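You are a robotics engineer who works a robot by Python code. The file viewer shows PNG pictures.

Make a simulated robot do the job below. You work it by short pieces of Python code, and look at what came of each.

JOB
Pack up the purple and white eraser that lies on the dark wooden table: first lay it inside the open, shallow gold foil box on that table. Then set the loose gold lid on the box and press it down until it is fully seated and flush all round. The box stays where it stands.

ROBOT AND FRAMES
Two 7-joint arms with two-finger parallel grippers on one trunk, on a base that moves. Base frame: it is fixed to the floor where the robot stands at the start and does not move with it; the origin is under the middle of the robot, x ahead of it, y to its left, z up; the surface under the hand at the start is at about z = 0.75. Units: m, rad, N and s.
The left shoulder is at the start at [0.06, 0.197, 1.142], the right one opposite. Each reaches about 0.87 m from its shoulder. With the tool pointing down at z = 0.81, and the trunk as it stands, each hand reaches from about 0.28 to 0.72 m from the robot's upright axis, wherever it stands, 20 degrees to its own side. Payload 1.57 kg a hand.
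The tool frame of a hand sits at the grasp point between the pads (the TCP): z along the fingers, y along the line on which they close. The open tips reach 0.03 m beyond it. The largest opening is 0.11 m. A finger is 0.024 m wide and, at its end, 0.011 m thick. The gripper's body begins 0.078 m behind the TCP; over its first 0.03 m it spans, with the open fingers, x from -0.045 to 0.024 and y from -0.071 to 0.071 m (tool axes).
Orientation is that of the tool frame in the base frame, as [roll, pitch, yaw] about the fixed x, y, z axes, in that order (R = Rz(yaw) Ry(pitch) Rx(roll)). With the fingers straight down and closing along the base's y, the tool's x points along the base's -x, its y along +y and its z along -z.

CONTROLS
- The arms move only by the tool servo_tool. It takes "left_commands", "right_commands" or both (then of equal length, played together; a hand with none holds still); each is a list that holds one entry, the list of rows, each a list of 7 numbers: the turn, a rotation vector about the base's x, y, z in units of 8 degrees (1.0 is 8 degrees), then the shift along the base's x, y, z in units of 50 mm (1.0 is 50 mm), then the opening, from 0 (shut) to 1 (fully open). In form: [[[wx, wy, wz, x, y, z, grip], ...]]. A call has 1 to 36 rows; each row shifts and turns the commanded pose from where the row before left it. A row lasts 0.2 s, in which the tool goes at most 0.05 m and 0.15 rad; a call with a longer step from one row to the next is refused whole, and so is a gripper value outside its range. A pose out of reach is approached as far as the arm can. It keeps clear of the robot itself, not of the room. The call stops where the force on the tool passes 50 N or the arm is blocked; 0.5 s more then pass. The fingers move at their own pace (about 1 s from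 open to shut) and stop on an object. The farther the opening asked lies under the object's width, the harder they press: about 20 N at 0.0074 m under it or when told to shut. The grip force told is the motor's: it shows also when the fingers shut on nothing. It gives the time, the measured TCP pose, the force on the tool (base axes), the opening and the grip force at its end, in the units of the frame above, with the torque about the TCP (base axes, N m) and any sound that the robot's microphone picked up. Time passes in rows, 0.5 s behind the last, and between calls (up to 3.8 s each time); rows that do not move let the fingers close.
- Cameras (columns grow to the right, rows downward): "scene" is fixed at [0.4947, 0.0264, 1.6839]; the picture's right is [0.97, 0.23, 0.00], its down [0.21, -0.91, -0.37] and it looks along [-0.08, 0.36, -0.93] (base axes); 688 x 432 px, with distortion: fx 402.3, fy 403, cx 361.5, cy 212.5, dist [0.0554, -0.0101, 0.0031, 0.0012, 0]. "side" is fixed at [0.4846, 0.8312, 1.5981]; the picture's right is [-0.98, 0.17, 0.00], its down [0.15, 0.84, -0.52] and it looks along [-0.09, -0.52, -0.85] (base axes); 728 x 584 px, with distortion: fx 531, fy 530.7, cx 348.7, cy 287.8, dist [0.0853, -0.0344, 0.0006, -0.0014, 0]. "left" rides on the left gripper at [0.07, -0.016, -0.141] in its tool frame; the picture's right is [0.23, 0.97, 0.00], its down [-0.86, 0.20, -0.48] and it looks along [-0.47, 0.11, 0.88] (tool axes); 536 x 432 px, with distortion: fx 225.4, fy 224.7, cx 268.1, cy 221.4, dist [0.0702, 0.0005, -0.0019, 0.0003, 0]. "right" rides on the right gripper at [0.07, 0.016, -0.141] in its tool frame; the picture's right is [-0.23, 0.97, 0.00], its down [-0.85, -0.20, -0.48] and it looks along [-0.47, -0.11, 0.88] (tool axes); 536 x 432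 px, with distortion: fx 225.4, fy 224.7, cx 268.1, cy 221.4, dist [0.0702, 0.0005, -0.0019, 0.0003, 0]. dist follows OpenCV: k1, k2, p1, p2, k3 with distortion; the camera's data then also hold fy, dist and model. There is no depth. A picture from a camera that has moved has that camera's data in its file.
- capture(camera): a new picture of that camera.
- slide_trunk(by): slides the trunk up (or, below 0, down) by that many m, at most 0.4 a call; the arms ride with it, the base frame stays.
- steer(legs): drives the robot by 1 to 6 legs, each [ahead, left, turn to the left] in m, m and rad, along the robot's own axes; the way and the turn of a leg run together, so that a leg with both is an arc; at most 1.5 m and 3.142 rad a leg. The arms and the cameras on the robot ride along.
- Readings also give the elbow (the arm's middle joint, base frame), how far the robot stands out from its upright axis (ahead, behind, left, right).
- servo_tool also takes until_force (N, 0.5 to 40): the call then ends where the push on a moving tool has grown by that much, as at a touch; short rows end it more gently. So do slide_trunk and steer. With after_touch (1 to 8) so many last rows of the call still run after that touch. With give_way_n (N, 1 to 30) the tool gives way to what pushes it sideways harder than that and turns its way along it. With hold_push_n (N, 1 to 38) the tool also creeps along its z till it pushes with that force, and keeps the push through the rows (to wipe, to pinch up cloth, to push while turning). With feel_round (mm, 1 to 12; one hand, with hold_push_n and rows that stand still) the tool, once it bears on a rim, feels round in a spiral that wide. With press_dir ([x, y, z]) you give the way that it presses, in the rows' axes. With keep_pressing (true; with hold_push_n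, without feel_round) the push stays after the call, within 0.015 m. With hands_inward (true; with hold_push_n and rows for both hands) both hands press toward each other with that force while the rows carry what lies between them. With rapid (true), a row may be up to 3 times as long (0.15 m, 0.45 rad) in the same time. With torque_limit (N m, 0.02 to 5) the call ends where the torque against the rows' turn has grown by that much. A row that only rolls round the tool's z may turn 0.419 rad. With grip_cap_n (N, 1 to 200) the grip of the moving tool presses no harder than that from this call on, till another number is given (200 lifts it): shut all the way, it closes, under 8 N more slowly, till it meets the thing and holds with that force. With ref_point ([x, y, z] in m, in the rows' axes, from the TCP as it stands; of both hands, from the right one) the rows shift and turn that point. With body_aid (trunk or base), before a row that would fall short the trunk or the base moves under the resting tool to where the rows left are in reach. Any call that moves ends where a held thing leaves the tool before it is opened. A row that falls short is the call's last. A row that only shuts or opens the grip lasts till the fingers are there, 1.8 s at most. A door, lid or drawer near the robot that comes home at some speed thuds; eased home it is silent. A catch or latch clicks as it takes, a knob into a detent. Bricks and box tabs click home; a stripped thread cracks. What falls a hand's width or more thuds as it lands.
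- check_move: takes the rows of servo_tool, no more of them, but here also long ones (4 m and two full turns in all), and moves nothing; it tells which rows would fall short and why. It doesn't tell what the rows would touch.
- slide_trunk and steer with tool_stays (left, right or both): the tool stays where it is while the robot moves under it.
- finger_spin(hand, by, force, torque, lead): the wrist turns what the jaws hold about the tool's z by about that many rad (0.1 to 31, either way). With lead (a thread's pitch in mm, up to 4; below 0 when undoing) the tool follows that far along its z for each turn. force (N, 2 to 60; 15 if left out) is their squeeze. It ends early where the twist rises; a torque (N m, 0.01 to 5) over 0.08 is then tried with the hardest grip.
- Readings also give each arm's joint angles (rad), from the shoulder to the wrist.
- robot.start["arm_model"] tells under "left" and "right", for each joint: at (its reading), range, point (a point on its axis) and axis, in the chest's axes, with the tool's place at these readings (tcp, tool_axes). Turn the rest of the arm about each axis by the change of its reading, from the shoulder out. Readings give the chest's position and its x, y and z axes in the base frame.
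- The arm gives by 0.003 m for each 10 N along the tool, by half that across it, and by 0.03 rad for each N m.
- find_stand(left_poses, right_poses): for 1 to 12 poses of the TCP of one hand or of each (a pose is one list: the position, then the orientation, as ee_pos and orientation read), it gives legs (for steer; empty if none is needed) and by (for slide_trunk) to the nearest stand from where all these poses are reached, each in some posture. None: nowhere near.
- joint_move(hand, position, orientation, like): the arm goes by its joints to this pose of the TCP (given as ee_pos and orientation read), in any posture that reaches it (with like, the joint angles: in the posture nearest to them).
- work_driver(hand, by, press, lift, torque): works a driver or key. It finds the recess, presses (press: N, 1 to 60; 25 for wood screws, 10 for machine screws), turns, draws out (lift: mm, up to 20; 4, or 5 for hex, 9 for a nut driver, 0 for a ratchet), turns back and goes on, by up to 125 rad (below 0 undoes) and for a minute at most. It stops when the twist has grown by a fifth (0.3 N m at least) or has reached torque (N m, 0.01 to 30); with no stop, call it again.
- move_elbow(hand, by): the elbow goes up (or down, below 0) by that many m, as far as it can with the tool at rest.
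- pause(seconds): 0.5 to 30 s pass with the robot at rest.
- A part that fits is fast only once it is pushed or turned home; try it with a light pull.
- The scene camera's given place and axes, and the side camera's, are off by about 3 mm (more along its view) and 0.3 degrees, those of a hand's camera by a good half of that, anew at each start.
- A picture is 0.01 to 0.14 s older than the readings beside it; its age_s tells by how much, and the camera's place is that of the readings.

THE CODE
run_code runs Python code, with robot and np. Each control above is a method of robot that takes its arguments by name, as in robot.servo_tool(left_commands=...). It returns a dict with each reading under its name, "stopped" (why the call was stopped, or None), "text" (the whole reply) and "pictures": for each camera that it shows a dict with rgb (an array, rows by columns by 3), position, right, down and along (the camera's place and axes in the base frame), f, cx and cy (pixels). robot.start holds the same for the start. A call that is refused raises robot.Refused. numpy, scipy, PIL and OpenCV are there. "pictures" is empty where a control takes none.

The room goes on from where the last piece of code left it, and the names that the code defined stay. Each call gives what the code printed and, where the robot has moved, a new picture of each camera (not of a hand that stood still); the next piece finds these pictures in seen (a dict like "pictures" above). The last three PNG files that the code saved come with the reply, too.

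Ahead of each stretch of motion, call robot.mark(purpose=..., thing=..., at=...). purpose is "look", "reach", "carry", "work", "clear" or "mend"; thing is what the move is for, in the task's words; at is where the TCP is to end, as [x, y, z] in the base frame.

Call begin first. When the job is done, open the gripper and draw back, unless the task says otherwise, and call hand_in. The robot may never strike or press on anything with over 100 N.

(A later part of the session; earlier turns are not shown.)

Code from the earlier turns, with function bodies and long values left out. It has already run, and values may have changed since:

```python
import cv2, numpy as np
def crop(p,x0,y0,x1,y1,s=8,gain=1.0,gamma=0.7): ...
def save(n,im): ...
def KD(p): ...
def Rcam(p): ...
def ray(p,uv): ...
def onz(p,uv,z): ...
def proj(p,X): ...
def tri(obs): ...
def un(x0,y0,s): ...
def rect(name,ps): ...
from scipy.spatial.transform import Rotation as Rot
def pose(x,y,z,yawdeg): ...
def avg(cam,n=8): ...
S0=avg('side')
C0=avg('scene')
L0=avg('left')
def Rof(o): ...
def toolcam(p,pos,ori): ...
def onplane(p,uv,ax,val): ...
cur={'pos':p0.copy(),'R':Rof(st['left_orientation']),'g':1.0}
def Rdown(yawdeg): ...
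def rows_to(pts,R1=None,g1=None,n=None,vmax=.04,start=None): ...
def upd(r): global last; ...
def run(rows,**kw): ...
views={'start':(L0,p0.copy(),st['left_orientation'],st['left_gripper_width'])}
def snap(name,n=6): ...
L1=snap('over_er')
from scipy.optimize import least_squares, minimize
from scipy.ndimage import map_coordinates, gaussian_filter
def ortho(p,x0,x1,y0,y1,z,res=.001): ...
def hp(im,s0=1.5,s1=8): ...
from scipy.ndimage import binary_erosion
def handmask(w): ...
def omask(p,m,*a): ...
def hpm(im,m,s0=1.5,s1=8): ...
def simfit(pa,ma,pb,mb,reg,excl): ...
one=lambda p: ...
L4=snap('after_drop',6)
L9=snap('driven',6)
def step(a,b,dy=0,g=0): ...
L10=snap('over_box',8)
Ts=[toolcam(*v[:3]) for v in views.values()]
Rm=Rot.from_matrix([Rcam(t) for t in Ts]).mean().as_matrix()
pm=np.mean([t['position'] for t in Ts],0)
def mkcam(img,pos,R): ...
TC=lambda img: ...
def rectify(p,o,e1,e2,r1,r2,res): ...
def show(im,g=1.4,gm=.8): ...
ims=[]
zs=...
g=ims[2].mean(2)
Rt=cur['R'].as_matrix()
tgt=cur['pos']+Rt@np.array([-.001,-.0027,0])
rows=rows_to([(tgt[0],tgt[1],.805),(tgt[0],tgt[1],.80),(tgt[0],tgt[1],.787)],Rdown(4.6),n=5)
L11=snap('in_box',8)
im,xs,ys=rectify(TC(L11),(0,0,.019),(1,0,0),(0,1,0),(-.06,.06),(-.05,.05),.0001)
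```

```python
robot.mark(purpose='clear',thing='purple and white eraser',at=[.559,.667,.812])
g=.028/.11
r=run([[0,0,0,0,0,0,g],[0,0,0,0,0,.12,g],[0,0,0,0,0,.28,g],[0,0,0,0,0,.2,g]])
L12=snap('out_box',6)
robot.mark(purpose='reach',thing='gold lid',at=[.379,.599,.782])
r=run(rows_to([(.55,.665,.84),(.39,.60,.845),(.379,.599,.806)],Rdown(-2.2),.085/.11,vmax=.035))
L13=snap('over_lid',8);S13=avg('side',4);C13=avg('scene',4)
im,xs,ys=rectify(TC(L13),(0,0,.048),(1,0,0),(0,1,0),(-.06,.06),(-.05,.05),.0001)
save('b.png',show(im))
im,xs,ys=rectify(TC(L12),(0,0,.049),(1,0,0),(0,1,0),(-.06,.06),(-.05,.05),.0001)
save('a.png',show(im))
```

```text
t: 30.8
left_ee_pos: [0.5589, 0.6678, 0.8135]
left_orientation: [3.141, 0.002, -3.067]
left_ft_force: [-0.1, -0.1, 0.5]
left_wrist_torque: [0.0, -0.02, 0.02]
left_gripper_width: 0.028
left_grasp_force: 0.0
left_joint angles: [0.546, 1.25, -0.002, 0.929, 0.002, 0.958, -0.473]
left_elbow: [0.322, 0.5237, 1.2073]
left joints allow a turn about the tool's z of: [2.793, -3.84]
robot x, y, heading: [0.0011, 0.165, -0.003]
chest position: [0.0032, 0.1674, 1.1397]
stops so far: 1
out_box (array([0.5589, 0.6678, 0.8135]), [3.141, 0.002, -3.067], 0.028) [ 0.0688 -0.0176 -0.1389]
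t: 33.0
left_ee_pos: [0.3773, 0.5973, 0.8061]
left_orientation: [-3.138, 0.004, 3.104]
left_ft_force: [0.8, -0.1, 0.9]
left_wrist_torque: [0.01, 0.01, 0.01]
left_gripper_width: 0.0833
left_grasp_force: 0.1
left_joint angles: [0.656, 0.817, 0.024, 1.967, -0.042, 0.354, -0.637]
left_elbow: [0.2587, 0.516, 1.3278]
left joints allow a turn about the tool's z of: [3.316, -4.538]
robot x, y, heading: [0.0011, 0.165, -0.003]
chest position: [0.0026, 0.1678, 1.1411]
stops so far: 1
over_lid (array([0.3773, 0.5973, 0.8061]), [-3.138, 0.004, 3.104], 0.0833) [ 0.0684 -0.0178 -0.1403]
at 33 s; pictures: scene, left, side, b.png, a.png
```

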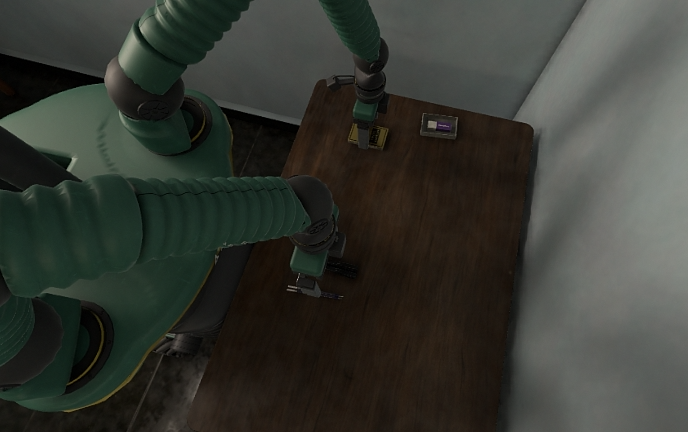

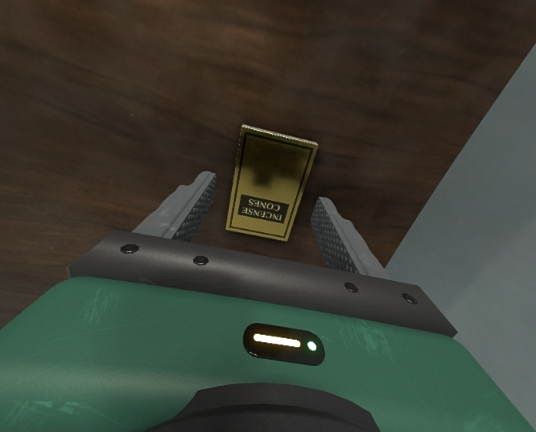

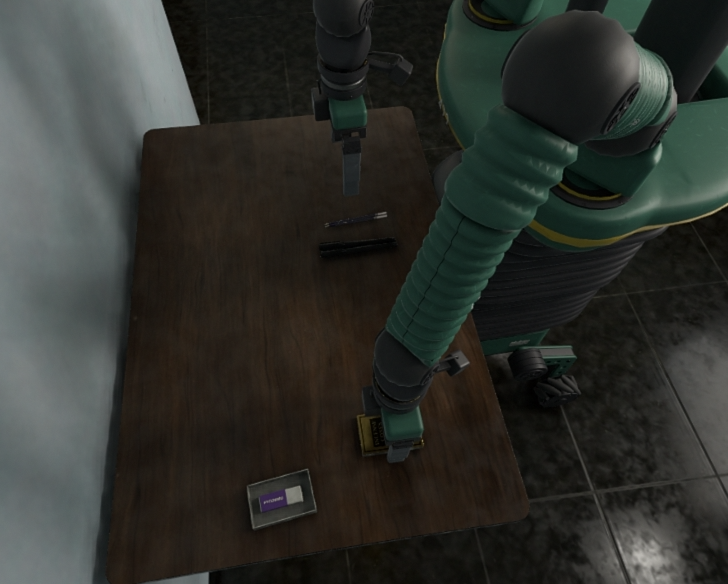

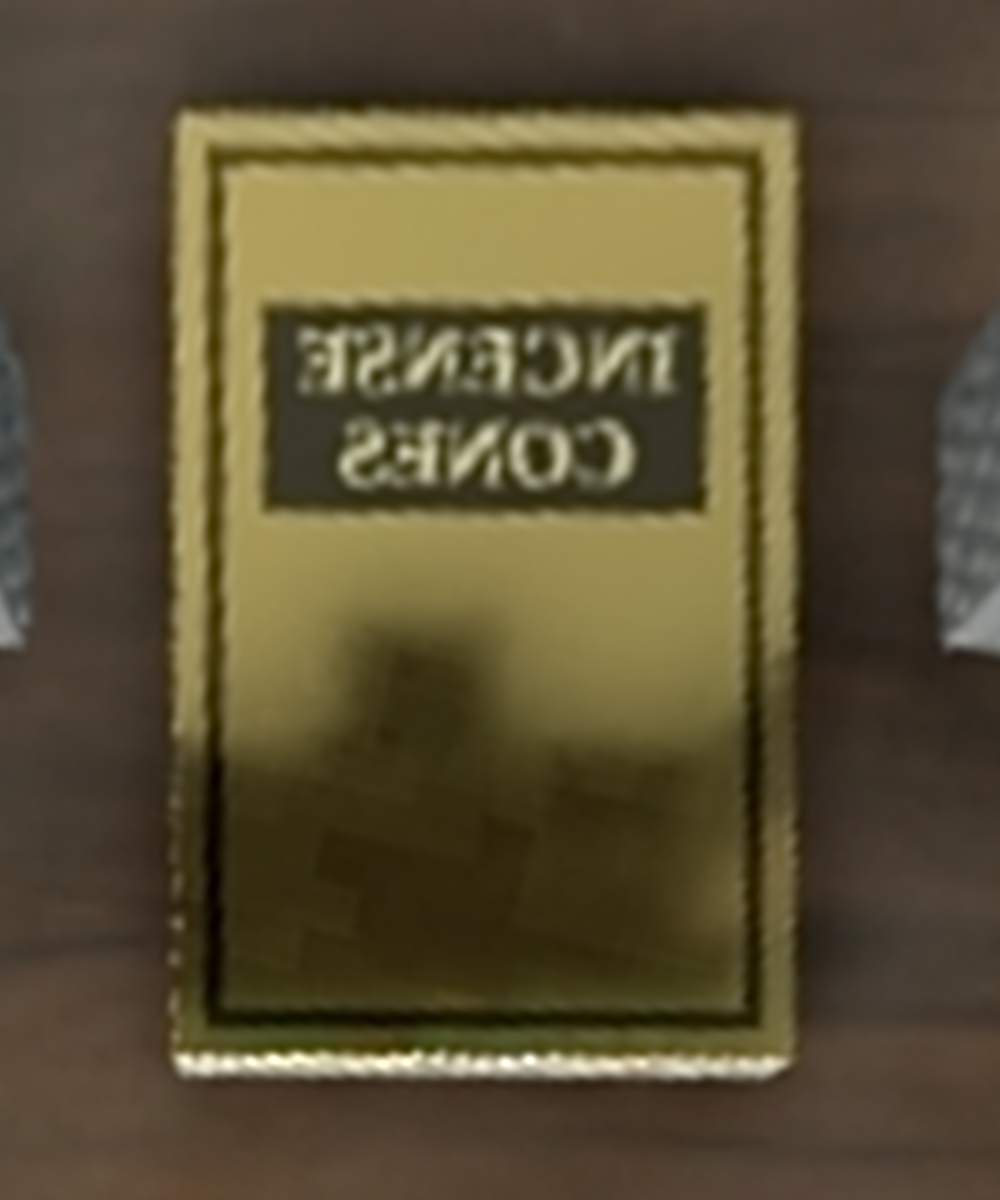

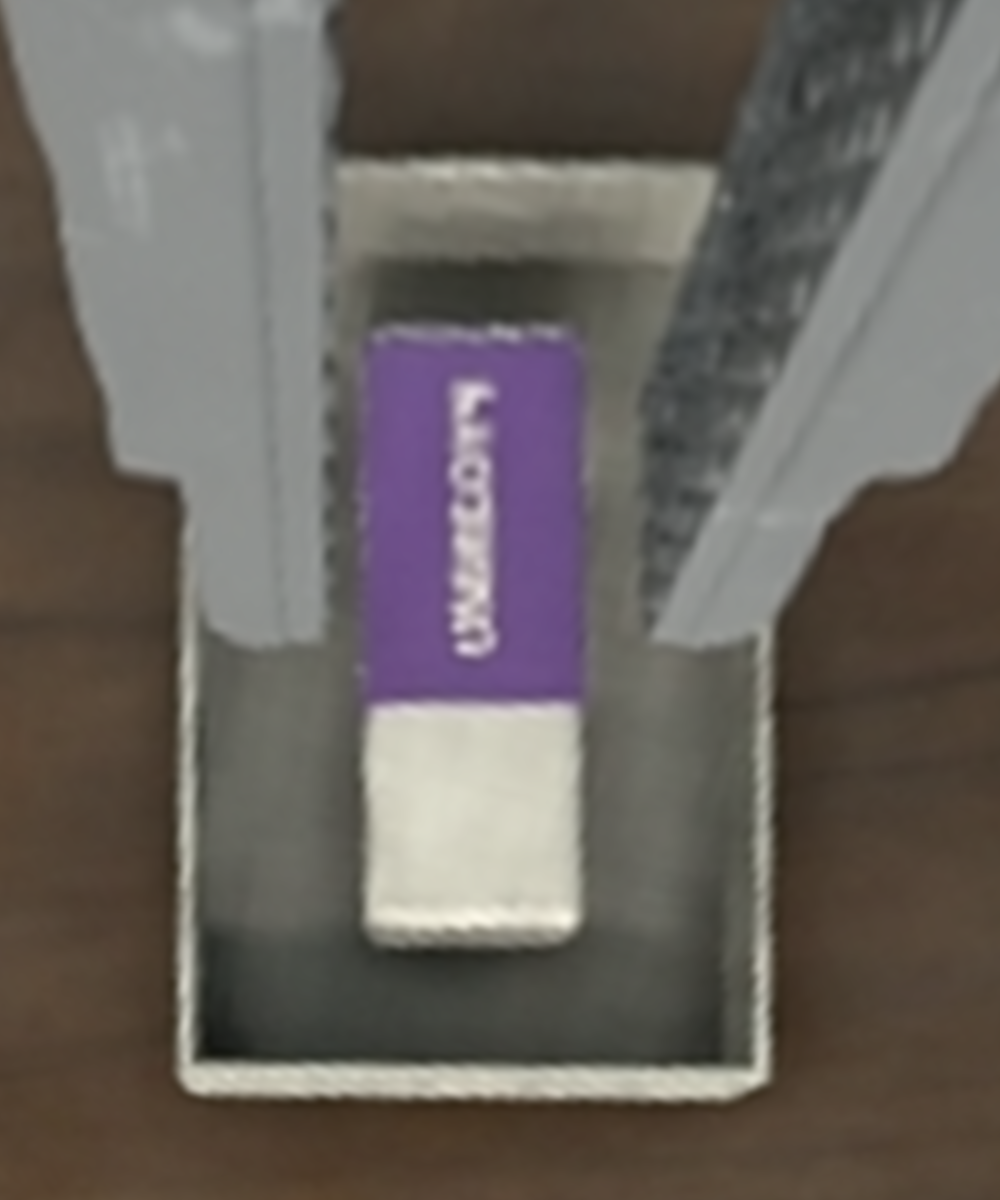

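```python
Rt=cur['R'].as_matrix()
tgt=cur['pos']+Rt@np.array([0,.0015,0])
r=run(rows_to([(tgt[0],tgt[1],.80),(tgt[0],tgt[1],.782)],Rdown(-2.0),.074/.11,n=5),until_force=4)
L14=snap('at_lid',8)
im,xs,ys=rectify(TC(L14),(0,0,.024),(1,0,0),(0,1,0),(-.06,.06),(-.05,.05),.0001)
save('a.png',show(im))
```

```text
t: 34.5
left_ee_pos: [0.379, 0.6001, 0.7817]
left_orientation: [3.139, -0.002, 3.106]
left_ft_force: [-0.6, 0.5, -0.1]
left_wrist_torque: [0.0, 0.05, 0.01]
left_gripper_width: 0.075
left_grasp_force: 0.0
left_joint angles: [0.648, 0.892, 0.012, 1.93, -0.047, 0.316, -0.63]
left_elbow: [0.2707, 0.5193, 1.3106]
left joints allow a turn about the tool's z of: [3.316, -4.712]
robot x, y, heading: [0.0011, 0.165, -0.003]
chest position: [0.0027, 0.1679, 1.1411]
stops so far: 1
at_lid (array([0.379 , 0.6001, 0.7817]), [3.139, -0.002, 3.106], 0.075) [ 0.0693 -0.0172 -0.1389]
at 34 s; pictures: scene, left, side, a.png
```

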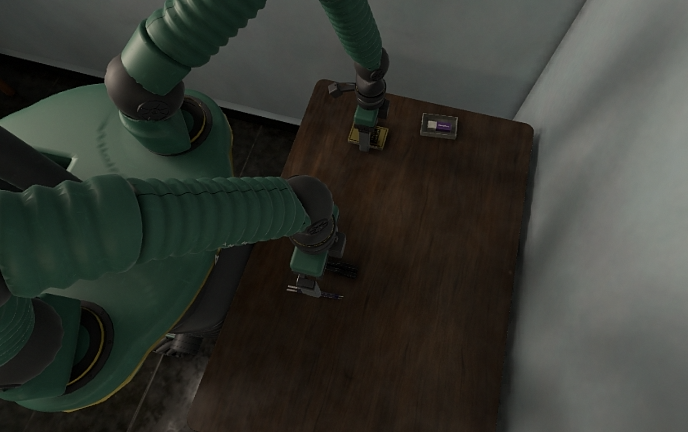

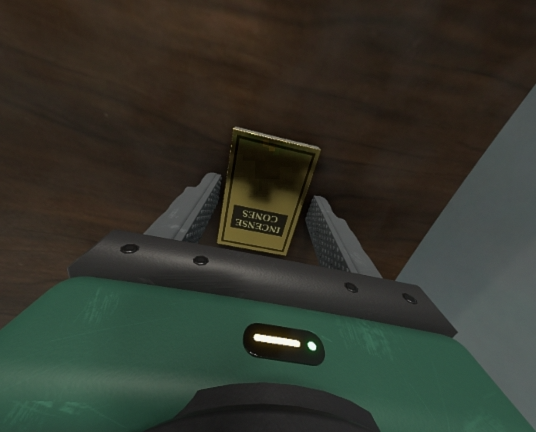

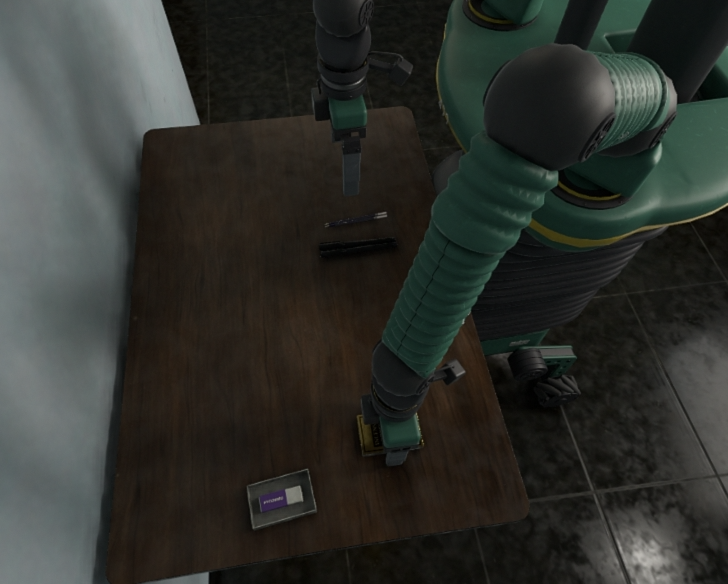

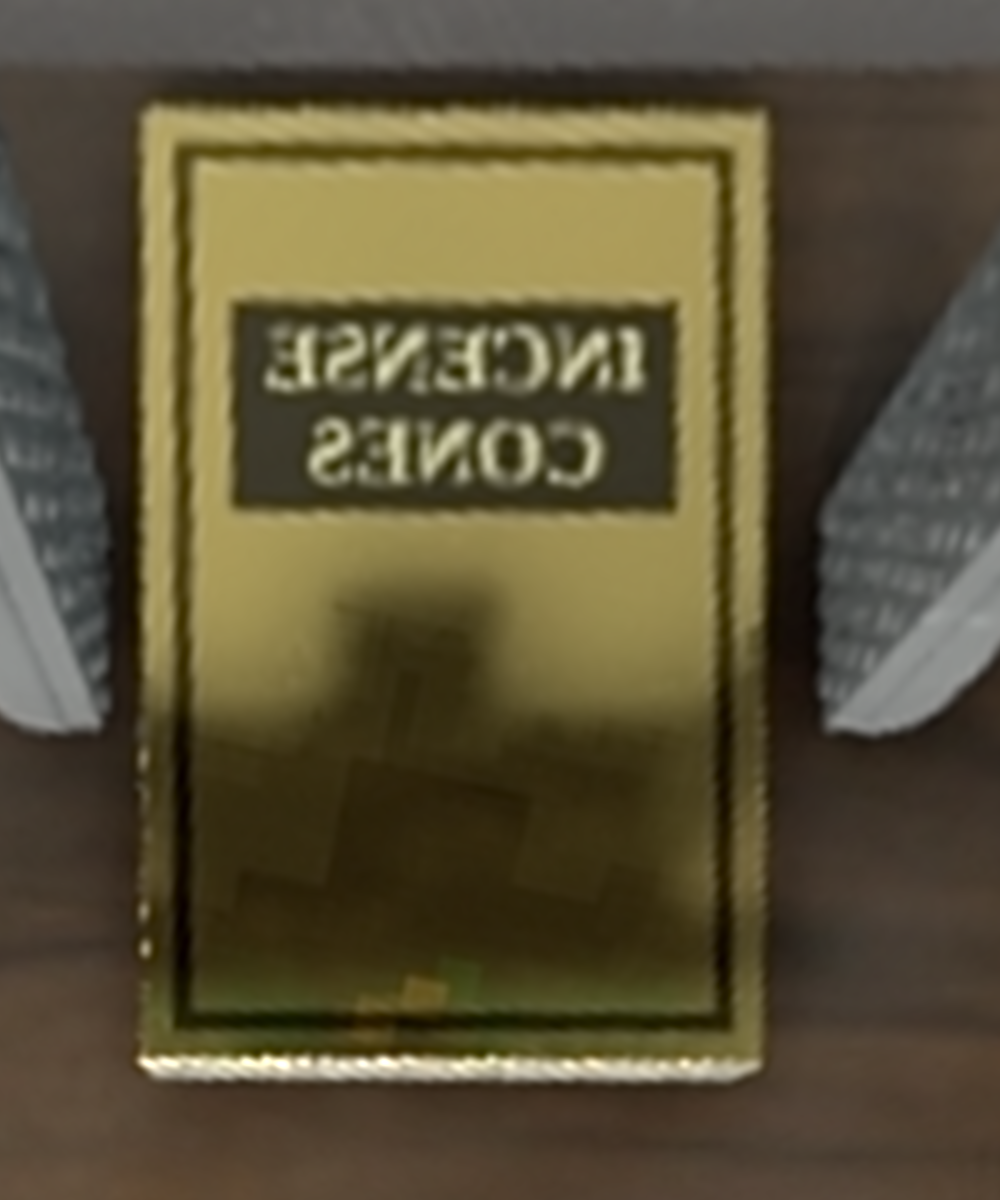

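```python
r=run([[0,0,0,0,-.025,0,.068/.11],[0,0,0,0,0,0,.05/.11],[0,0,0,0,0,0,.05/.11]])
L15=snap('grip_lid',8)
im,xs,ys=rectify(TC(L15),(0,0,.024),(1,0,0),(0,1,0),(-.06,.06),(-.05,.05),.0001)
save('a.png',show(im))
if .055<r['left_gripper_width']<.067 and r['left_grasp_force']>15:
    robot.mark(purpose='carry',thing='gold lid',at=[.556,.667,.80])
    x,y,z=cur['pos']
    r=run(rows_to([(x,y,.835),(x+.02,y+.008,.81),(.53,.657,.815),(.556,.667,.806)],Rdown(4.3),vmax=.022))
    L16=snap('lid_over_box',8);C16=avg('scene',10);S16=avg('side',8)
    im,xs,ys=rectify(TC(L16),(0,0,.024),(1,0,0),(0,1,0),(-.06,.06),(-.05,.05),.0001)
    save('b.png',show(im))
    save('c.png',np.hstack([crop(C16,410,95,470,150,12,1.5,.7),crop(S16,240,455,330,538,8,1.5,.7)[:660]]))
```

```text
t: 35.3
left_ee_pos: [0.3782, 0.5992, 0.7809]
left_orientation: [3.141, -0.002, 3.106]
left_ft_force: [-0.1, -0.9, 0.2]
left_mean force: [-0.05, 0.23, 0.33]
left_wrist_torque: [0.03, 0.03, 0.02]
left_gripper_width: 0.0613
left_grasp_force: 19.4
left_joint angles: [0.648, 0.892, 0.012, 1.934, -0.047, 0.316, -0.63]
left_elbow: [0.2714, 0.5227, 1.3107]
left joints allow a turn about the tool's z of: [3.316, -4.712]
robot x, y, heading: [0.0011, 0.165, -0.003]
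chest position: [0.0027, 0.1678, 1.1411]
stops so far: 1
grip_lid (array([0.3782, 0.5992, 0.7809]), [3.141, -0.002, 3.106], 0.0613) [ 0.0689 -0.0177 -0.1409]
t: 38.6
left_ee_pos: [0.5555, 0.6649, 0.8062]
left_orientation: [3.136, -0.003, -3.064]
left_ft_force: [-0.2, 0.1, -0.5]
left_wrist_torque: [0.03, 0.03, 0.01]
left_gripper_width: 0.0613
left_grasp_force: 20.6
left_joint angles: [0.543, 1.255, -0.007, 0.942, 0.002, 0.939, -0.468]
left_elbow: [0.3218, 0.5228, 1.2053]
left joints allow a turn about the tool's z of: [2.793, -3.84]
robot x, y, heading: [0.0011, 0.165, -0.003]
chest position: [0.0023, 0.1672, 1.1407]
stops so far: 1
lid_over_box (array([0.5555, 0.6649, 0.8062]), [3.136, -0.003, -3.064], 0.0613) [ 0.0704 -0.0152 -0.1423]
at 39 s; pictures: scene, left, side, a.png, b.png, c.png
```

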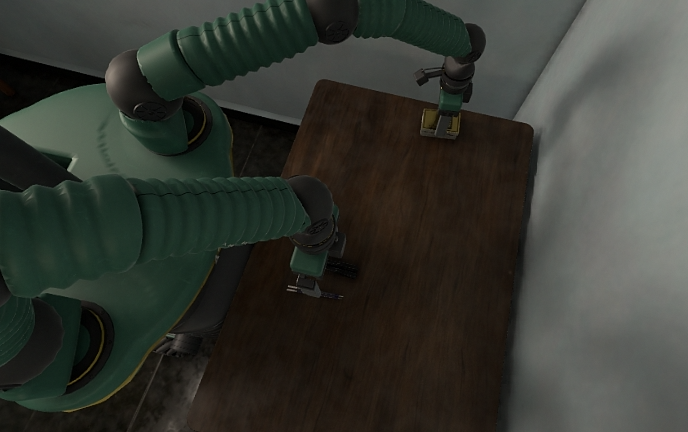

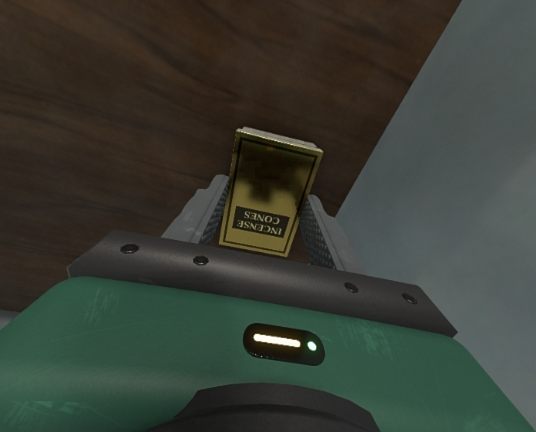

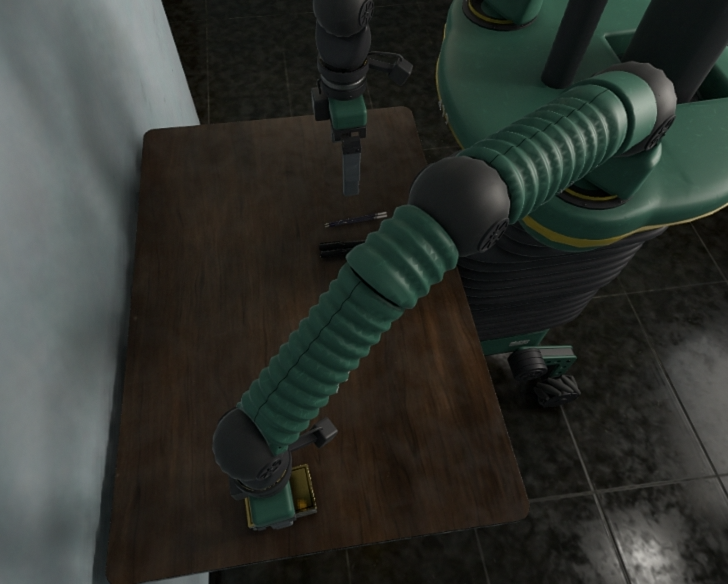

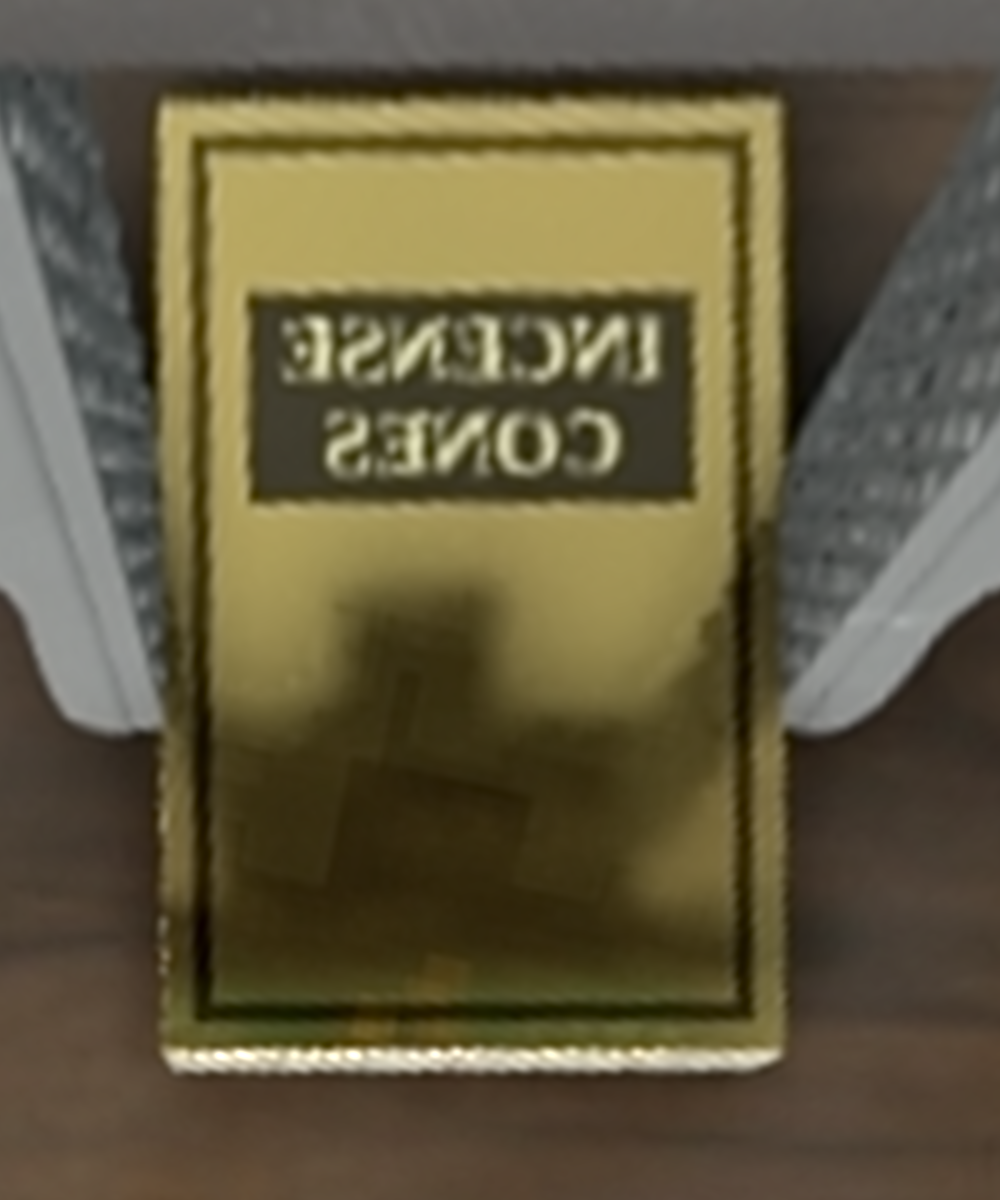

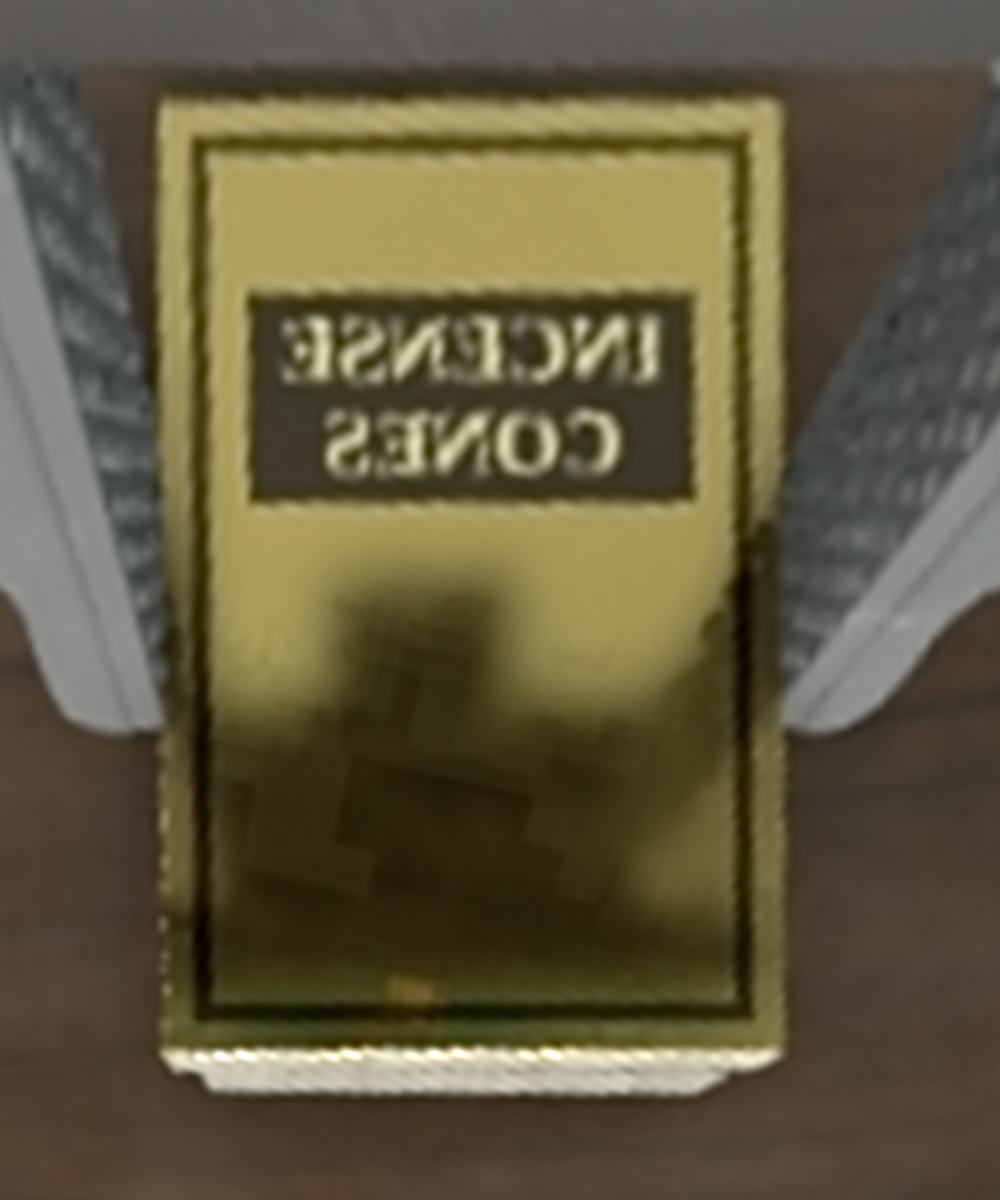

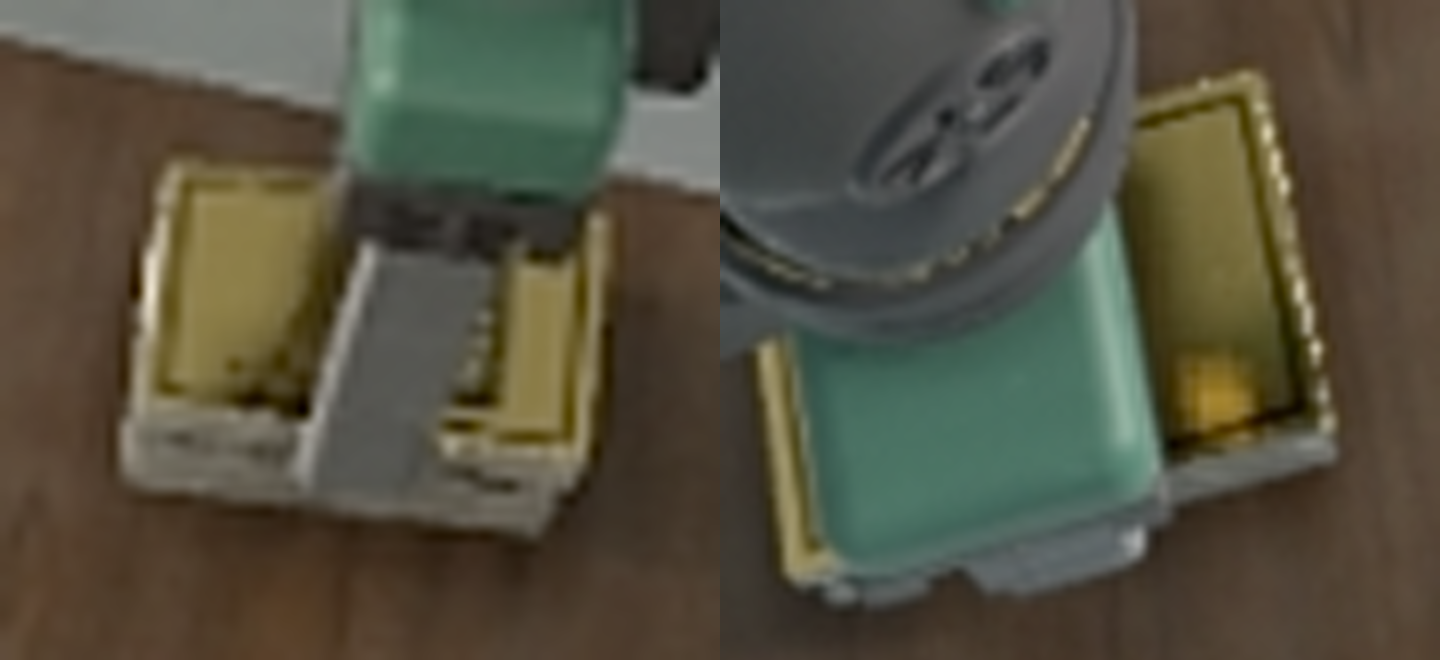

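```python
ZT=.745
REG=(.22,.78,.28,.735,ZT)
gx=np.arange(REG[0],REG[1],.001);gy=np.arange(REG[2],REG[3],.001);GX,GY=np.meshgrid(gx,gy,indexing='ij')
def boxpts(cx,cy,yaw,L,W,z0,z1):
    c,s=np.cos(np.radians(yaw)),np.sin(np.radians(yaw))
    return np.array([(cx+c*a*L/2-s*b*W/2,cy+s*a*L/2+c*b*W/2,z) for z in(z0,z1) for a,b in((-1,-1),(1,-1),(1,1),(-1,1))])
def vmask(p,m,lid=True):
    Xc=(np.stack([GX,GY,np.full_like(GX,ZT)],-1)-p['position'])@Rcam(p)
    M=omask(p,m,*REG)&(Xc[...,2]>.03)&(GY<.745-(GX-.22)*.04-.008)
    for bp in[boxpts(.557,.666,4.5,.125,.09,ZT,ZT+.02)]+([boxpts(.379,.598,-2,.125,.09,ZT,ZT+.014)] if lid else []):
        o=p['position'];q=o+(bp-o)*((ZT-o[2])/(bp[:,2]-o[2]))[:,None]
        k=np.ones(GX.shape,np.uint8);cv2.fillConvexPoly(k,cv2.convexHull(np.c_[(q[:,1]-REG[2])*1e3,(q[:,0]-REG[0])*1e3].astype(np.int32)),0);M&=k>0
    return M
def hm(w):
    m=handmask(w);m=cv2.erode(m,np.ones((9,9),np.uint8));m[:3]=0;m[:,:3]=0;m[:,-3:]=0;return m
mS=one(S0);mS[:320,400:]=0;mC=one(C0);mC[:145,:345]=0
BV={}
def addview(n,p,m,fixed=False,lid=True):
    pos=np.array(p['position'],float)+(0 if fixed else np.array([0,.003,0]))
    BV[n]=dict(img=p,m=m,pos0=pos.copy(),R0=Rcam(p),pos=pos.copy(),R=Rcam(p),fixed=fixed,lid=lid)
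addview('S',S0,mS,True);addview('C',C0,mC,True)
BV['S']['pos']+=[0,0,-.011];BV['C']['pos']+=[0,0,-.011]
for n,p,w in(('0',L0,.11),('9',L9,.022),('10',L10,.022),('11',L11,.022),('12',L12,.028),('13',L13,.084),('14',L14,.075),('15',L15,.062),('16',L16,.062)):
    m=hm(w)
    if n=='9':m[140:240,235:305]=0
    addview(n,p,m,lid=n!='16')
cam=lambda n,img=None:mkcam(BV[n]['img'] if img is None else img,BV[n]['pos'],BV[n]['R'])
def bundle(free,sched):
    names=list(BV)
    for s0 in sched:
        I=[];Wt=[];G=[]
        for n in names:
            p=cam(n);M=vmask(p,BV[n]['m'],BV[n]['lid'])
            h=hpm(ortho(p,*REG),M,s0,max(6,3*s0));M=binary_erosion(M,iterations=3)
            I.append(h*M);Wt.append(M*(.3 if BV[n]['fixed'] or n=='0' else 1.));G.append(np.array(np.gradient(h))*M)
        I=np.array(I);Wt=np.array(Wt);sw=Wt.sum(0)+1e-9
        ok=(Wt>0).sum(0)>1
        T=(I*Wt).sum(0)/sw;g=(np.array(G)*Wt[:,None]).sum(0)/sw*1e3
        X=np.stack([GX[ok],GY[ok],np.full(ok.sum(),ZT)],-1);g=g[:,ok].T
        J={};res={};w={}
        for k,n in enumerate(names):
            if n not in free:continue
            d=X-BV[n]['pos'];g3=np.c_[g,-(g*d[:,:2]).sum(1)/d[:,2]]
            J[n]=np.c_[g3,np.cross(d,g3)];res[n]=np.clip((I[k]-T)[ok],-.02,.02);w[n]=Wt[k][ok]
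        N=len(free);H=np.zeros((6*N,6*N));b=np.zeros(6*N);sig2=(.005**2)*30
        for i,n in enumerate(free):
            si=slice(6*i,6*i+6)
            H[si,si]+=(J[n].T*w[n])@J[n]/sig2;b[si]-=(J[n].T*w[n])@res[n]/sig2
            for j,m in enumerate(free):H[si,6*j:6*j+6]-=(J[n].T*(w[n]*w[m]/sw[ok]))@J[m]/sig2
            v=BV[n];pr=np.r_[[1/(.008 if v['fixed'] else .0015)**2]*3,[1/.005**2]*3]
            H[si,si]+=np.diag(pr);b[si]-=pr*np.r_[v['pos']-v['pos0'],Rot.from_matrix(v['R']@v['R0'].T).as_rotvec()]
        dx=np.linalg.solve(H,b).reshape(N,6)
        for n,d in zip(free,dx):BV[n]['pos']+=d[:3];BV[n]['R']=Rot.from_rotvec(d[3:]).as_matrix()@BV[n]['R']
    for n in free:
        v=BV[n];print(n,v['pos'],np.round((v['pos']-v['pos0'])*1e3,1),np.round(np.degrees(Rot.from_matrix(v['R']@v['R0'].T).as_rotvec()),2),round(float(np.sqrt((res[n]**2*w[n]).sum()/w[n].sum())),4))
    print('last step',np.abs(dx[:,:3]).max())
import time;t0=time.time()
bundle(list(BV),[4,4,3,2,2,1.5,1.5,1.5,1.5]);print(time.time()-t0)
```

```text
S [0.6858 0.9774 1.6583] [201.2 146.2  60.2] [ 3.08  0.27 -1.22] 0.0162
C [0.5905 0.1609 1.7106] [ 95.8 134.5  26.7] [-0.21 -2.41 -2.46] 0.0158
0 [0.3711 0.5812 1.0959] [131.  124.6 -89.8] [-0.85 -2.68 -5.66] 0.0165
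9 [0.6805 0.5288 0.9361] [158.4 139.2  -4.7] [ 2.82 -0.25 -2.49] 0.0122
10 [0.6563 0.7516 0.9278] [167.2 103.3 -23.2] [ 11.63 -14.56   2.24] 0.0158
11 [0.6664 0.7428 0.8995] [176.2  95.9 -22.4] [  8.58 -10.63   5.1 ] 0.0156
12 [0.6538 0.7565 0.9349] [162.5 108.5 -17.4] [ 11.56 -15.63   2.3 ] 0.0148
13 [0.4207 0.6816 0.9142] [113.  96. -32.] [ 1.48 -1.62 -5.03] 0.0104
14 [0.4232 0.6845 0.8916] [113.8  96.5 -29.1] [ 1.44 -1.58 -5.03] 0.0097
15 [0.4241 0.6843 0.8936] [115.1  97.4 -28.3] [ 1.1  -1.31 -5.06] 0.0099
16 [0.6393 0.7656 0.9535] [152.3 119.1   4.9] [ 10.52 -11.78   2.44] 0.0151
last step 0.18201045407152838
28.800410270690918
at 39 s; pictures: none, as the robot has not moved
```

```python
def bundle(free,sched):
    names=list(BV)
    for s0 in sched:
        I=[];Wt=[];G=[]
        for n in names:
            p=cam(n);M=vmask(p,BV[n]['m'],BV[n]['lid'])
            h=hpm(ortho(p,*REG),M,s0,max(6,3*s0));M=binary_erosion(M,iterations=3)
            I.append(h*M);Wt.append(M*(.3 if BV[n]['fixed'] or n=='0' else 1.));G.append(np.array(np.gradient(h))*M)
        I=np.array(I);Wt=np.array(Wt);sw=Wt.sum(0)+1e-9
        ok=(Wt>0).sum(0)>1
        T=(I*Wt).sum(0)/sw;g=(np.array(G)*Wt[:,None]).sum(0)/sw*1e3
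        X=np.stack([GX[ok],GY[ok],np.full(ok.sum(),ZT)],-1);g=g[:,ok].T
        J={};res={};w={}
        for k,n in enumerate(names):
            if n not in free:continue
            d=X-BV[n]['pos'];g3=np.c_[g,-(g*d[:,:2]).sum(1)/d[:,2]]
            J[n]=-np.c_[g3,np.cross(d,g3)];res[n]=np.clip((I[k]-T)[ok],-.015,.015);w[n]=Wt[k][ok]
        N=len(free);H=np.zeros((6*N,6*N));b=np.zeros(6*N);sig2=(.005**2)*30
        for i,n in enumerate(free):
            si=slice(6*i,6*i+6)
            H[si,si]+=(J[n].T*w[n])@J[n]/sig2;b[si]-=(J[n].T*w[n])@res[n]/sig2
            for j,m in enumerate(free):H[si,6*j:6*j+6]-=(J[n].T*(w[n]*w[m]/sw[ok]))@J[m]/sig2
            v=BV[n];pr=np.r_[[1/(.008 if v['fixed'] else .0015)**2]*3,[1/.005**2]*3]
            H[si,si]+=np.diag(pr);b[si]-=pr*np.r_[v['pos']-v['pos0'],Rot.from_matrix(v['R']@v['R0'].T).as_rotvec()]
        dx=np.linalg.solve(H,b).reshape(N,6)
        for n,d in zip(free,dx):BV[n]['pos']+=d[:3];BV[n]['R']=Rot.from_rotvec(d[3:]).as_matrix()@BV[n]['R']
    for n in free:
        v=BV[n];print(n,v['pos'],np.round((v['pos']-v['pos0'])*1e3,1),np.round(np.degrees(Rot.from_matrix(v['R']@v['R0'].T).as_rotvec()),2),round(float(np.sqrt((res[n]**2*w[n]).sum()/w[n].sum())),4))
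    print('last step',np.abs(dx[:,:3]).max());return T
for n,v in BV.items():v['pos']=v['pos0']+(np.array([0,0,-.011]) if v['fixed'] else 0);v['R']=v['R0'].copy()
T=bundle(list(BV),[4,4,3,2,2,1.5,1.5,1.5,1.5])
save('a.png',np.clip(128+T*2500,0,255).astype(np.uint8))
```

```text
S [0.6824 0.8806 1.5055] [197.8  49.4 -92.6] [-0.26  4.65 -8.8 ] 0.0133
C [ 0.604  -0.0439  1.5168] [ 109.3  -70.3 -167.1] [ 2.31  0.27 -7.67] 0.0134
0 [0.4553 0.3745 1.2299] [215.2 -82.1  44.2] [ -2.13  -1.44 -13.17] 0.0133
9 [0.6591 0.3692 0.9227] [137.  -20.4 -18.1] [ 1.63  7.25 -6.88] 0.013
10 [0.6317 0.6804 0.9531] [142.6  32.1   2.1] [-0.81  9.18 -8.54] 0.0125
11 [0.6315 0.6691 0.9247] [141.3  22.2   2.8] [ 0.86  9.69 -8.  ] 0.0128
12 [0.6358 0.6819 0.9529] [144.5  33.9   0.6] [-1.35  9.74 -8.37] 0.0126
13 [0.573  0.5182 0.963 ] [265.3 -67.4  16.8] [ -1.43  -1.23 -12.99] 0.0117
14 [0.576  0.519  0.9356] [266.6 -69.   14.9] [ -1.26  -1.2  -12.88] 0.0112
15 [0.5744 0.516  0.9359] [265.4 -70.9  14. ] [ -0.87  -1.21 -12.88] 0.0111
16 [0.6324 0.6885 0.9491] [145.4  42.    0.5] [-1.75  9.75 -8.56] 0.0129
last step 0.15142719125333687
at 39 s; pictures: a.png
```

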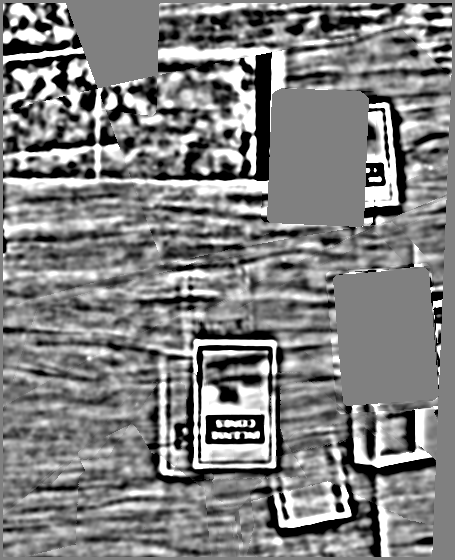

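```python
def bundle(free,sched):
    names=list(BV)
    for s0 in sched:
        I=[];Wt=[];G=[]
        for n in names:
            p=cam(n);M=vmask(p,BV[n]['m'],BV[n]['lid'])
            h=hpm(ortho(p,*REG),M,s0,max(6,3*s0));M=binary_erosion(M,iterations=3)
            M&=~(gaussian_filter((np.abs(h)*M>.09).astype(float),3)>.05)
            I.append(h*M);Wt.append(M*(.3 if BV[n]['fixed'] or n=='0' else 1.));G.append(np.array(np.gradient(h))*M)
        I=np.array(I);Wt=np.array(Wt);sw=Wt.sum(0)+1e-12
        ok=(Wt>0).sum(0)>1
        T=(I*Wt).sum(0)/sw;g=(np.array(G)*Wt[:,None]).sum(0)/sw*1e3
        E=np.clip(I-T,-.02,.02);E-=(E*Wt).sum(0)/sw
        X=np.stack([GX[ok],GY[ok],np.full(ok.sum(),ZT)],-1);g=g[:,ok].T
        J={};res={};w={}
        for k,n in enumerate(names):
            if n not in free:continue
            d=X-BV[n]['pos'];g3=np.c_[g,-(g*d[:,:2]).sum(1)/d[:,2]]
            J[n]=-np.c_[g3,np.cross(d,g3)];res[n]=E[k][ok];w[n]=Wt[k][ok]
        N=len(free);H=np.zeros((6*N,6*N));b=np.zeros(6*N);sig2=(.005**2)*60
        for i,n in enumerate(free):
            si=slice(6*i,6*i+6)
            H[si,si]+=(J[n].T*w[n])@J[n]/sig2;b[si]-=(J[n].T*w[n])@res[n]/sig2
            for j,m in enumerate(free):H[si,6*j:6*j+6]-=(J[n].T*(w[n]*w[m]/sw[ok]))@J[m]/sig2
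            v=BV[n];pr=np.r_[[1/(.008 if v['fixed'] else .0015)**2]*3,[1/.005**2]*3]
            H[si,si]+=np.diag(pr);b[si]-=pr*np.r_[v['pos']-v['pos0'],Rot.from_matrix(v['R']@v['R0'].T).as_rotvec()]
        dx=np.linalg.solve(H,b).reshape(N,6);print('step',np.abs(dx[:,:3]).max().round(5),end=' ')
        for n,d in zip(free,dx):BV[n]['pos']=BV[n]['pos']+d[:3];BV[n]['R']=Rot.from_rotvec(d[3:]).as_matrix()@BV[n]['R']
    print()
    for n in free:
        v=BV[n];print(n,v['pos'],np.round((v['pos']-v['pos0'])*1e3,1),np.round(np.degrees(Rot.from_matrix(v['R']@v['R0'].T).as_rotvec()),2),round(float(np.sqrt((res[n]**2*w[n]).sum()/w[n].sum())),4))
    return T
for n,v in BV.items():v['pos']=v['pos0']+(np.array([0,0,-.011]) if v['fixed'] else 0);v['R']=v['R0'].copy()
T=bundle(list(BV),[4,4,3,2,2,1.5,1.5,1.5,1.5])
save('a.png',np.clip(128+T*2500,0,255).astype(np.uint8))
```

```text
step 0.00656 step 0.00387 step 0.00118 step 0.0013 step 6e-05 step 0.0003 step 2e-05 step 0.0 step 0.0 
S [0.4846 0.831  1.5909] [ 0.  -0.2 -7.2] [ 0.18 -0.06  0.04] 0.0054
C [0.4963 0.0284 1.6691] [  1.6   2.  -14.8] [-0.02 -0.09  0.05] 0.0065
0 [0.24   0.4556 1.1872] [-0.1 -1.   1.5] [ 0.11 -0.06  0.02] 0.0054
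9 [0.5223 0.3884 0.9401] [ 0.2 -1.2 -0.7] [0.18 0.11 0.07] 0.0036
10 [0.4888 0.6488 0.9517] [-0.3  0.5  0.7] [ 0.12  0.11 -0.15] 0.0026
11 [0.4907 0.648  0.922 ] [0.5 1.1 0.1] [ 0.11  0.06 -0.08] 0.004
12 [0.4905 0.648  0.9523] [-0.8  0.   0. ] [ 0.15  0.07 -0.01] 0.0027
13 [0.3076 0.5859 0.9456] [-0.1  0.3 -0.6] [ 0.08 -0.    0.02] 0.0037
14 [0.3091 0.588  0.9211] [-0.3  0.   0.4] [ 0.1  -0.07  0.01] 0.0028
15 [0.3085 0.5875 0.9213] [-0.5  0.6 -0.6] [0.07 0.01 0.06] 0.003
16 [0.4883 0.6461 0.9462] [ 1.3 -0.4 -2.4] [ 0.18  0.13 -0.05] 0.003
at 39 s; pictures: a.png
```

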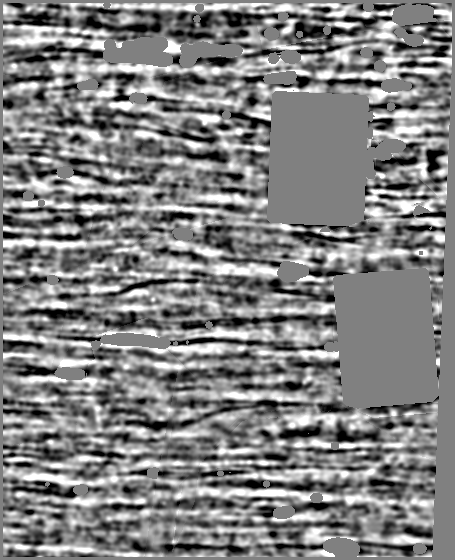

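```python
def frame(cx,cy,yaw):
    c,s=np.cos(np.radians(yaw)),np.sin(np.radians(yaw));return np.array([c,s,0]),np.array([-s,c,0])
def profile(p,par,side,t0,t1,half=.005):
    cx,cy,yaw,L,W,z=par;e1,e2=frame(cx,cy,yaw);o=np.array([cx,cy,z])
    n,t,h={'far':(e1,e2,L/2),'near':(-e1,e2,L/2),'left':(e2,e1,W/2),'right':(-e2,e1,W/2)}[side]
    im,a,b=rectify(p,o+n*h,n,t,(-half,half),(t0,t1),.0001)
    return a,im.mean((1,2)),o+n*h+t*(t0+t1)/2,n
def ridge(p,par,side,t0,t1,sign,sg,win=.0022):
    a,pr,o,n=profile(p,par,side,t0,t1,.008)
    d2=-sign*gaussian_filter(pr,sg*1e4,order=2,truncate=6);m=np.abs(a)<win;k=np.argmax(np.where(m,d2,-1e9))
    return proj(p,o+n*a[k])[0]
def resid(par,p,side,uv):
    cx,cy,yaw,L,W,z=par;e1,e2=frame(cx,cy,yaw);X=onz(p,uv,z)-[cx,cy,z]
    return {'far':X@e1-L/2,'near':-X@e1-L/2,'left':X@e2-W/2,'right':-X@e2-W/2}[side]
def fitrect(par,obs,sign,freeidx=range(6),verbose=True):
    par=np.array(par,float);fi=list(freeidx)
    for it in range(3):
        O=[(p,s,ridge(p,par,s,t0,t1,sign,sg),wt) for nm,p,s,t0,t1,sg,wt in obs]
        def f(v):
            q=par.copy();q[fi]=v;return [resid(q,p,s,uv)*1e3*wt for p,s,uv,wt in O]
        par[fi]=least_squares(f,par[fi],x_scale=np.array([.001,.001,1,.001,.001,.001])[fi],loss='soft_l1',f_scale=.15).x
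    if verbose:
        d={}
        for (nm,*_),(p,s,uv,wt) in zip(obs,O):d.setdefault(nm,[]).append(f"{s}{resid(par,p,s,uv)*1e3:+.2f}")
        for k,v in d.items():print('  ',k,' '.join(v))
    print(np.round(par*[1e3,1e3,1,1e3,1e3,1e3],2));return par
full=[('far',-.022,0),('far',0,.022),('near',-.022,0),('near',0,.022),('left',-.038,0),('left',0,.038),('right',-.038,0),('right',0,.038)]
obs=[(n,cam(n),*s,sg,wt) for n,sg,wt in(('13',.0006,1),('14',.0006,1),('S',.0008,.6),('C',.001,.5),('0',.0008,.6)) for s in full]
lidT=fitrect([.379,.598,-2,.0865,.0542,.757],obs,-1)
lid15=fitrect(lidT,[('15',cam('15'),*s,.0006,1) for s in full],-1,[0,1,2,5])
g=lidT.copy();g[[0,1,2,5]]=[.558,.666,4.4,.782]
lid16=fitrect(g,[('16',cam('16'),*s,.0006,1) for s in full],-1,[0,1,2,5])
hb=[('far',-.008,.012),('left',-.04,-.025),('left',-.025,-.008),('right',-.04,-.025),('right',-.025,-.008)]
obs=[(n,cam(n),*s,.0005,1) for n in('11','12') for s in hb]+[('10',cam('10'),*s,.0005,1) for s in hb[1:]]+[(n,cam(n),*s,sg,wt) for n,sg,wt in(('S',.0008,.6),('C',.001,.4)) for s in full]
boxR=fitrect([.557,.666,4.4,.0905,.058,.762],obs,1)
ims=[]
for n in('11','12','S','C'):
    e1,e2=frame(*boxR[:3]);im,a,b=rectify(cam(n),[boxR[0],boxR[1],boxR[5]],-e1,-e2,(-.06,.06),(-.045,.045),.0002);im=show(im).copy()
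    cv2.rectangle(im,(round(225-boxR[4]/2/.0002),round(300-boxR[3]/2/.0002)),(round(225+boxR[4]/2/.0002),round(300+boxR[3]/2/.0002)),(255,0,0),1);ims.append(im)
save('a.png',np.hstack(ims))
```

```text
13 far+0.05 far+0.06 near+0.20 near+0.29 left+0.02 left+0.01 right-0.01 right+0.00
   14 far+0.05 far+0.06 near+0.20 near+0.29 left+0.02 left+0.01 right-0.01 right+0.00
   S far-0.12 far-0.11 near-2.11 near-2.12 left+0.04 left+0.03 right+0.08 right-0.01
   C far-0.11 far-0.41 near-2.12 near-2.12 left-0.50 left-0.11 right-0.08 right+0.03
   0 far-0.04 far-0.13 near-2.10 near-2.11 left+0.02 left-0.00 right+0.00 right+0.02
[378.33 598.97  -1.86  89.61  54.25 756.05]
   15 far+0.02 far+0.03 near-0.01 near+0.07 left-0.04 left-0.06 right-0.06 right-0.04
[378.18 600.08  -2.26  89.61  54.25 756.64]
   16 far+0.02 far+0.03 near-0.01 near+0.07 left-0.04 left-0.06 right-0.06 right-0.04
[556.45 666.99   4.23  89.61  54.25 781.71]
   11 far+0.14 left-0.10 left-0.09 right+0.10 right+0.09
   12 far+0.04 left+0.90 left+0.81 right-0.80 right-0.81
   10 left-0.10 left+0.01 right+0.10 right+0.19
   S far-0.04 far-0.06 near-0.10 near-0.09 left+0.12 left+0.04 right-0.01 right-0.13
   C far-0.45 far-1.06 near+0.20 near+0.31 left-1.20 left-0.88 right-0.29 right+0.09
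[556.67 667.37   4.7   90.44  57.66 762.54]
at 39 s; pictures: a.png
```

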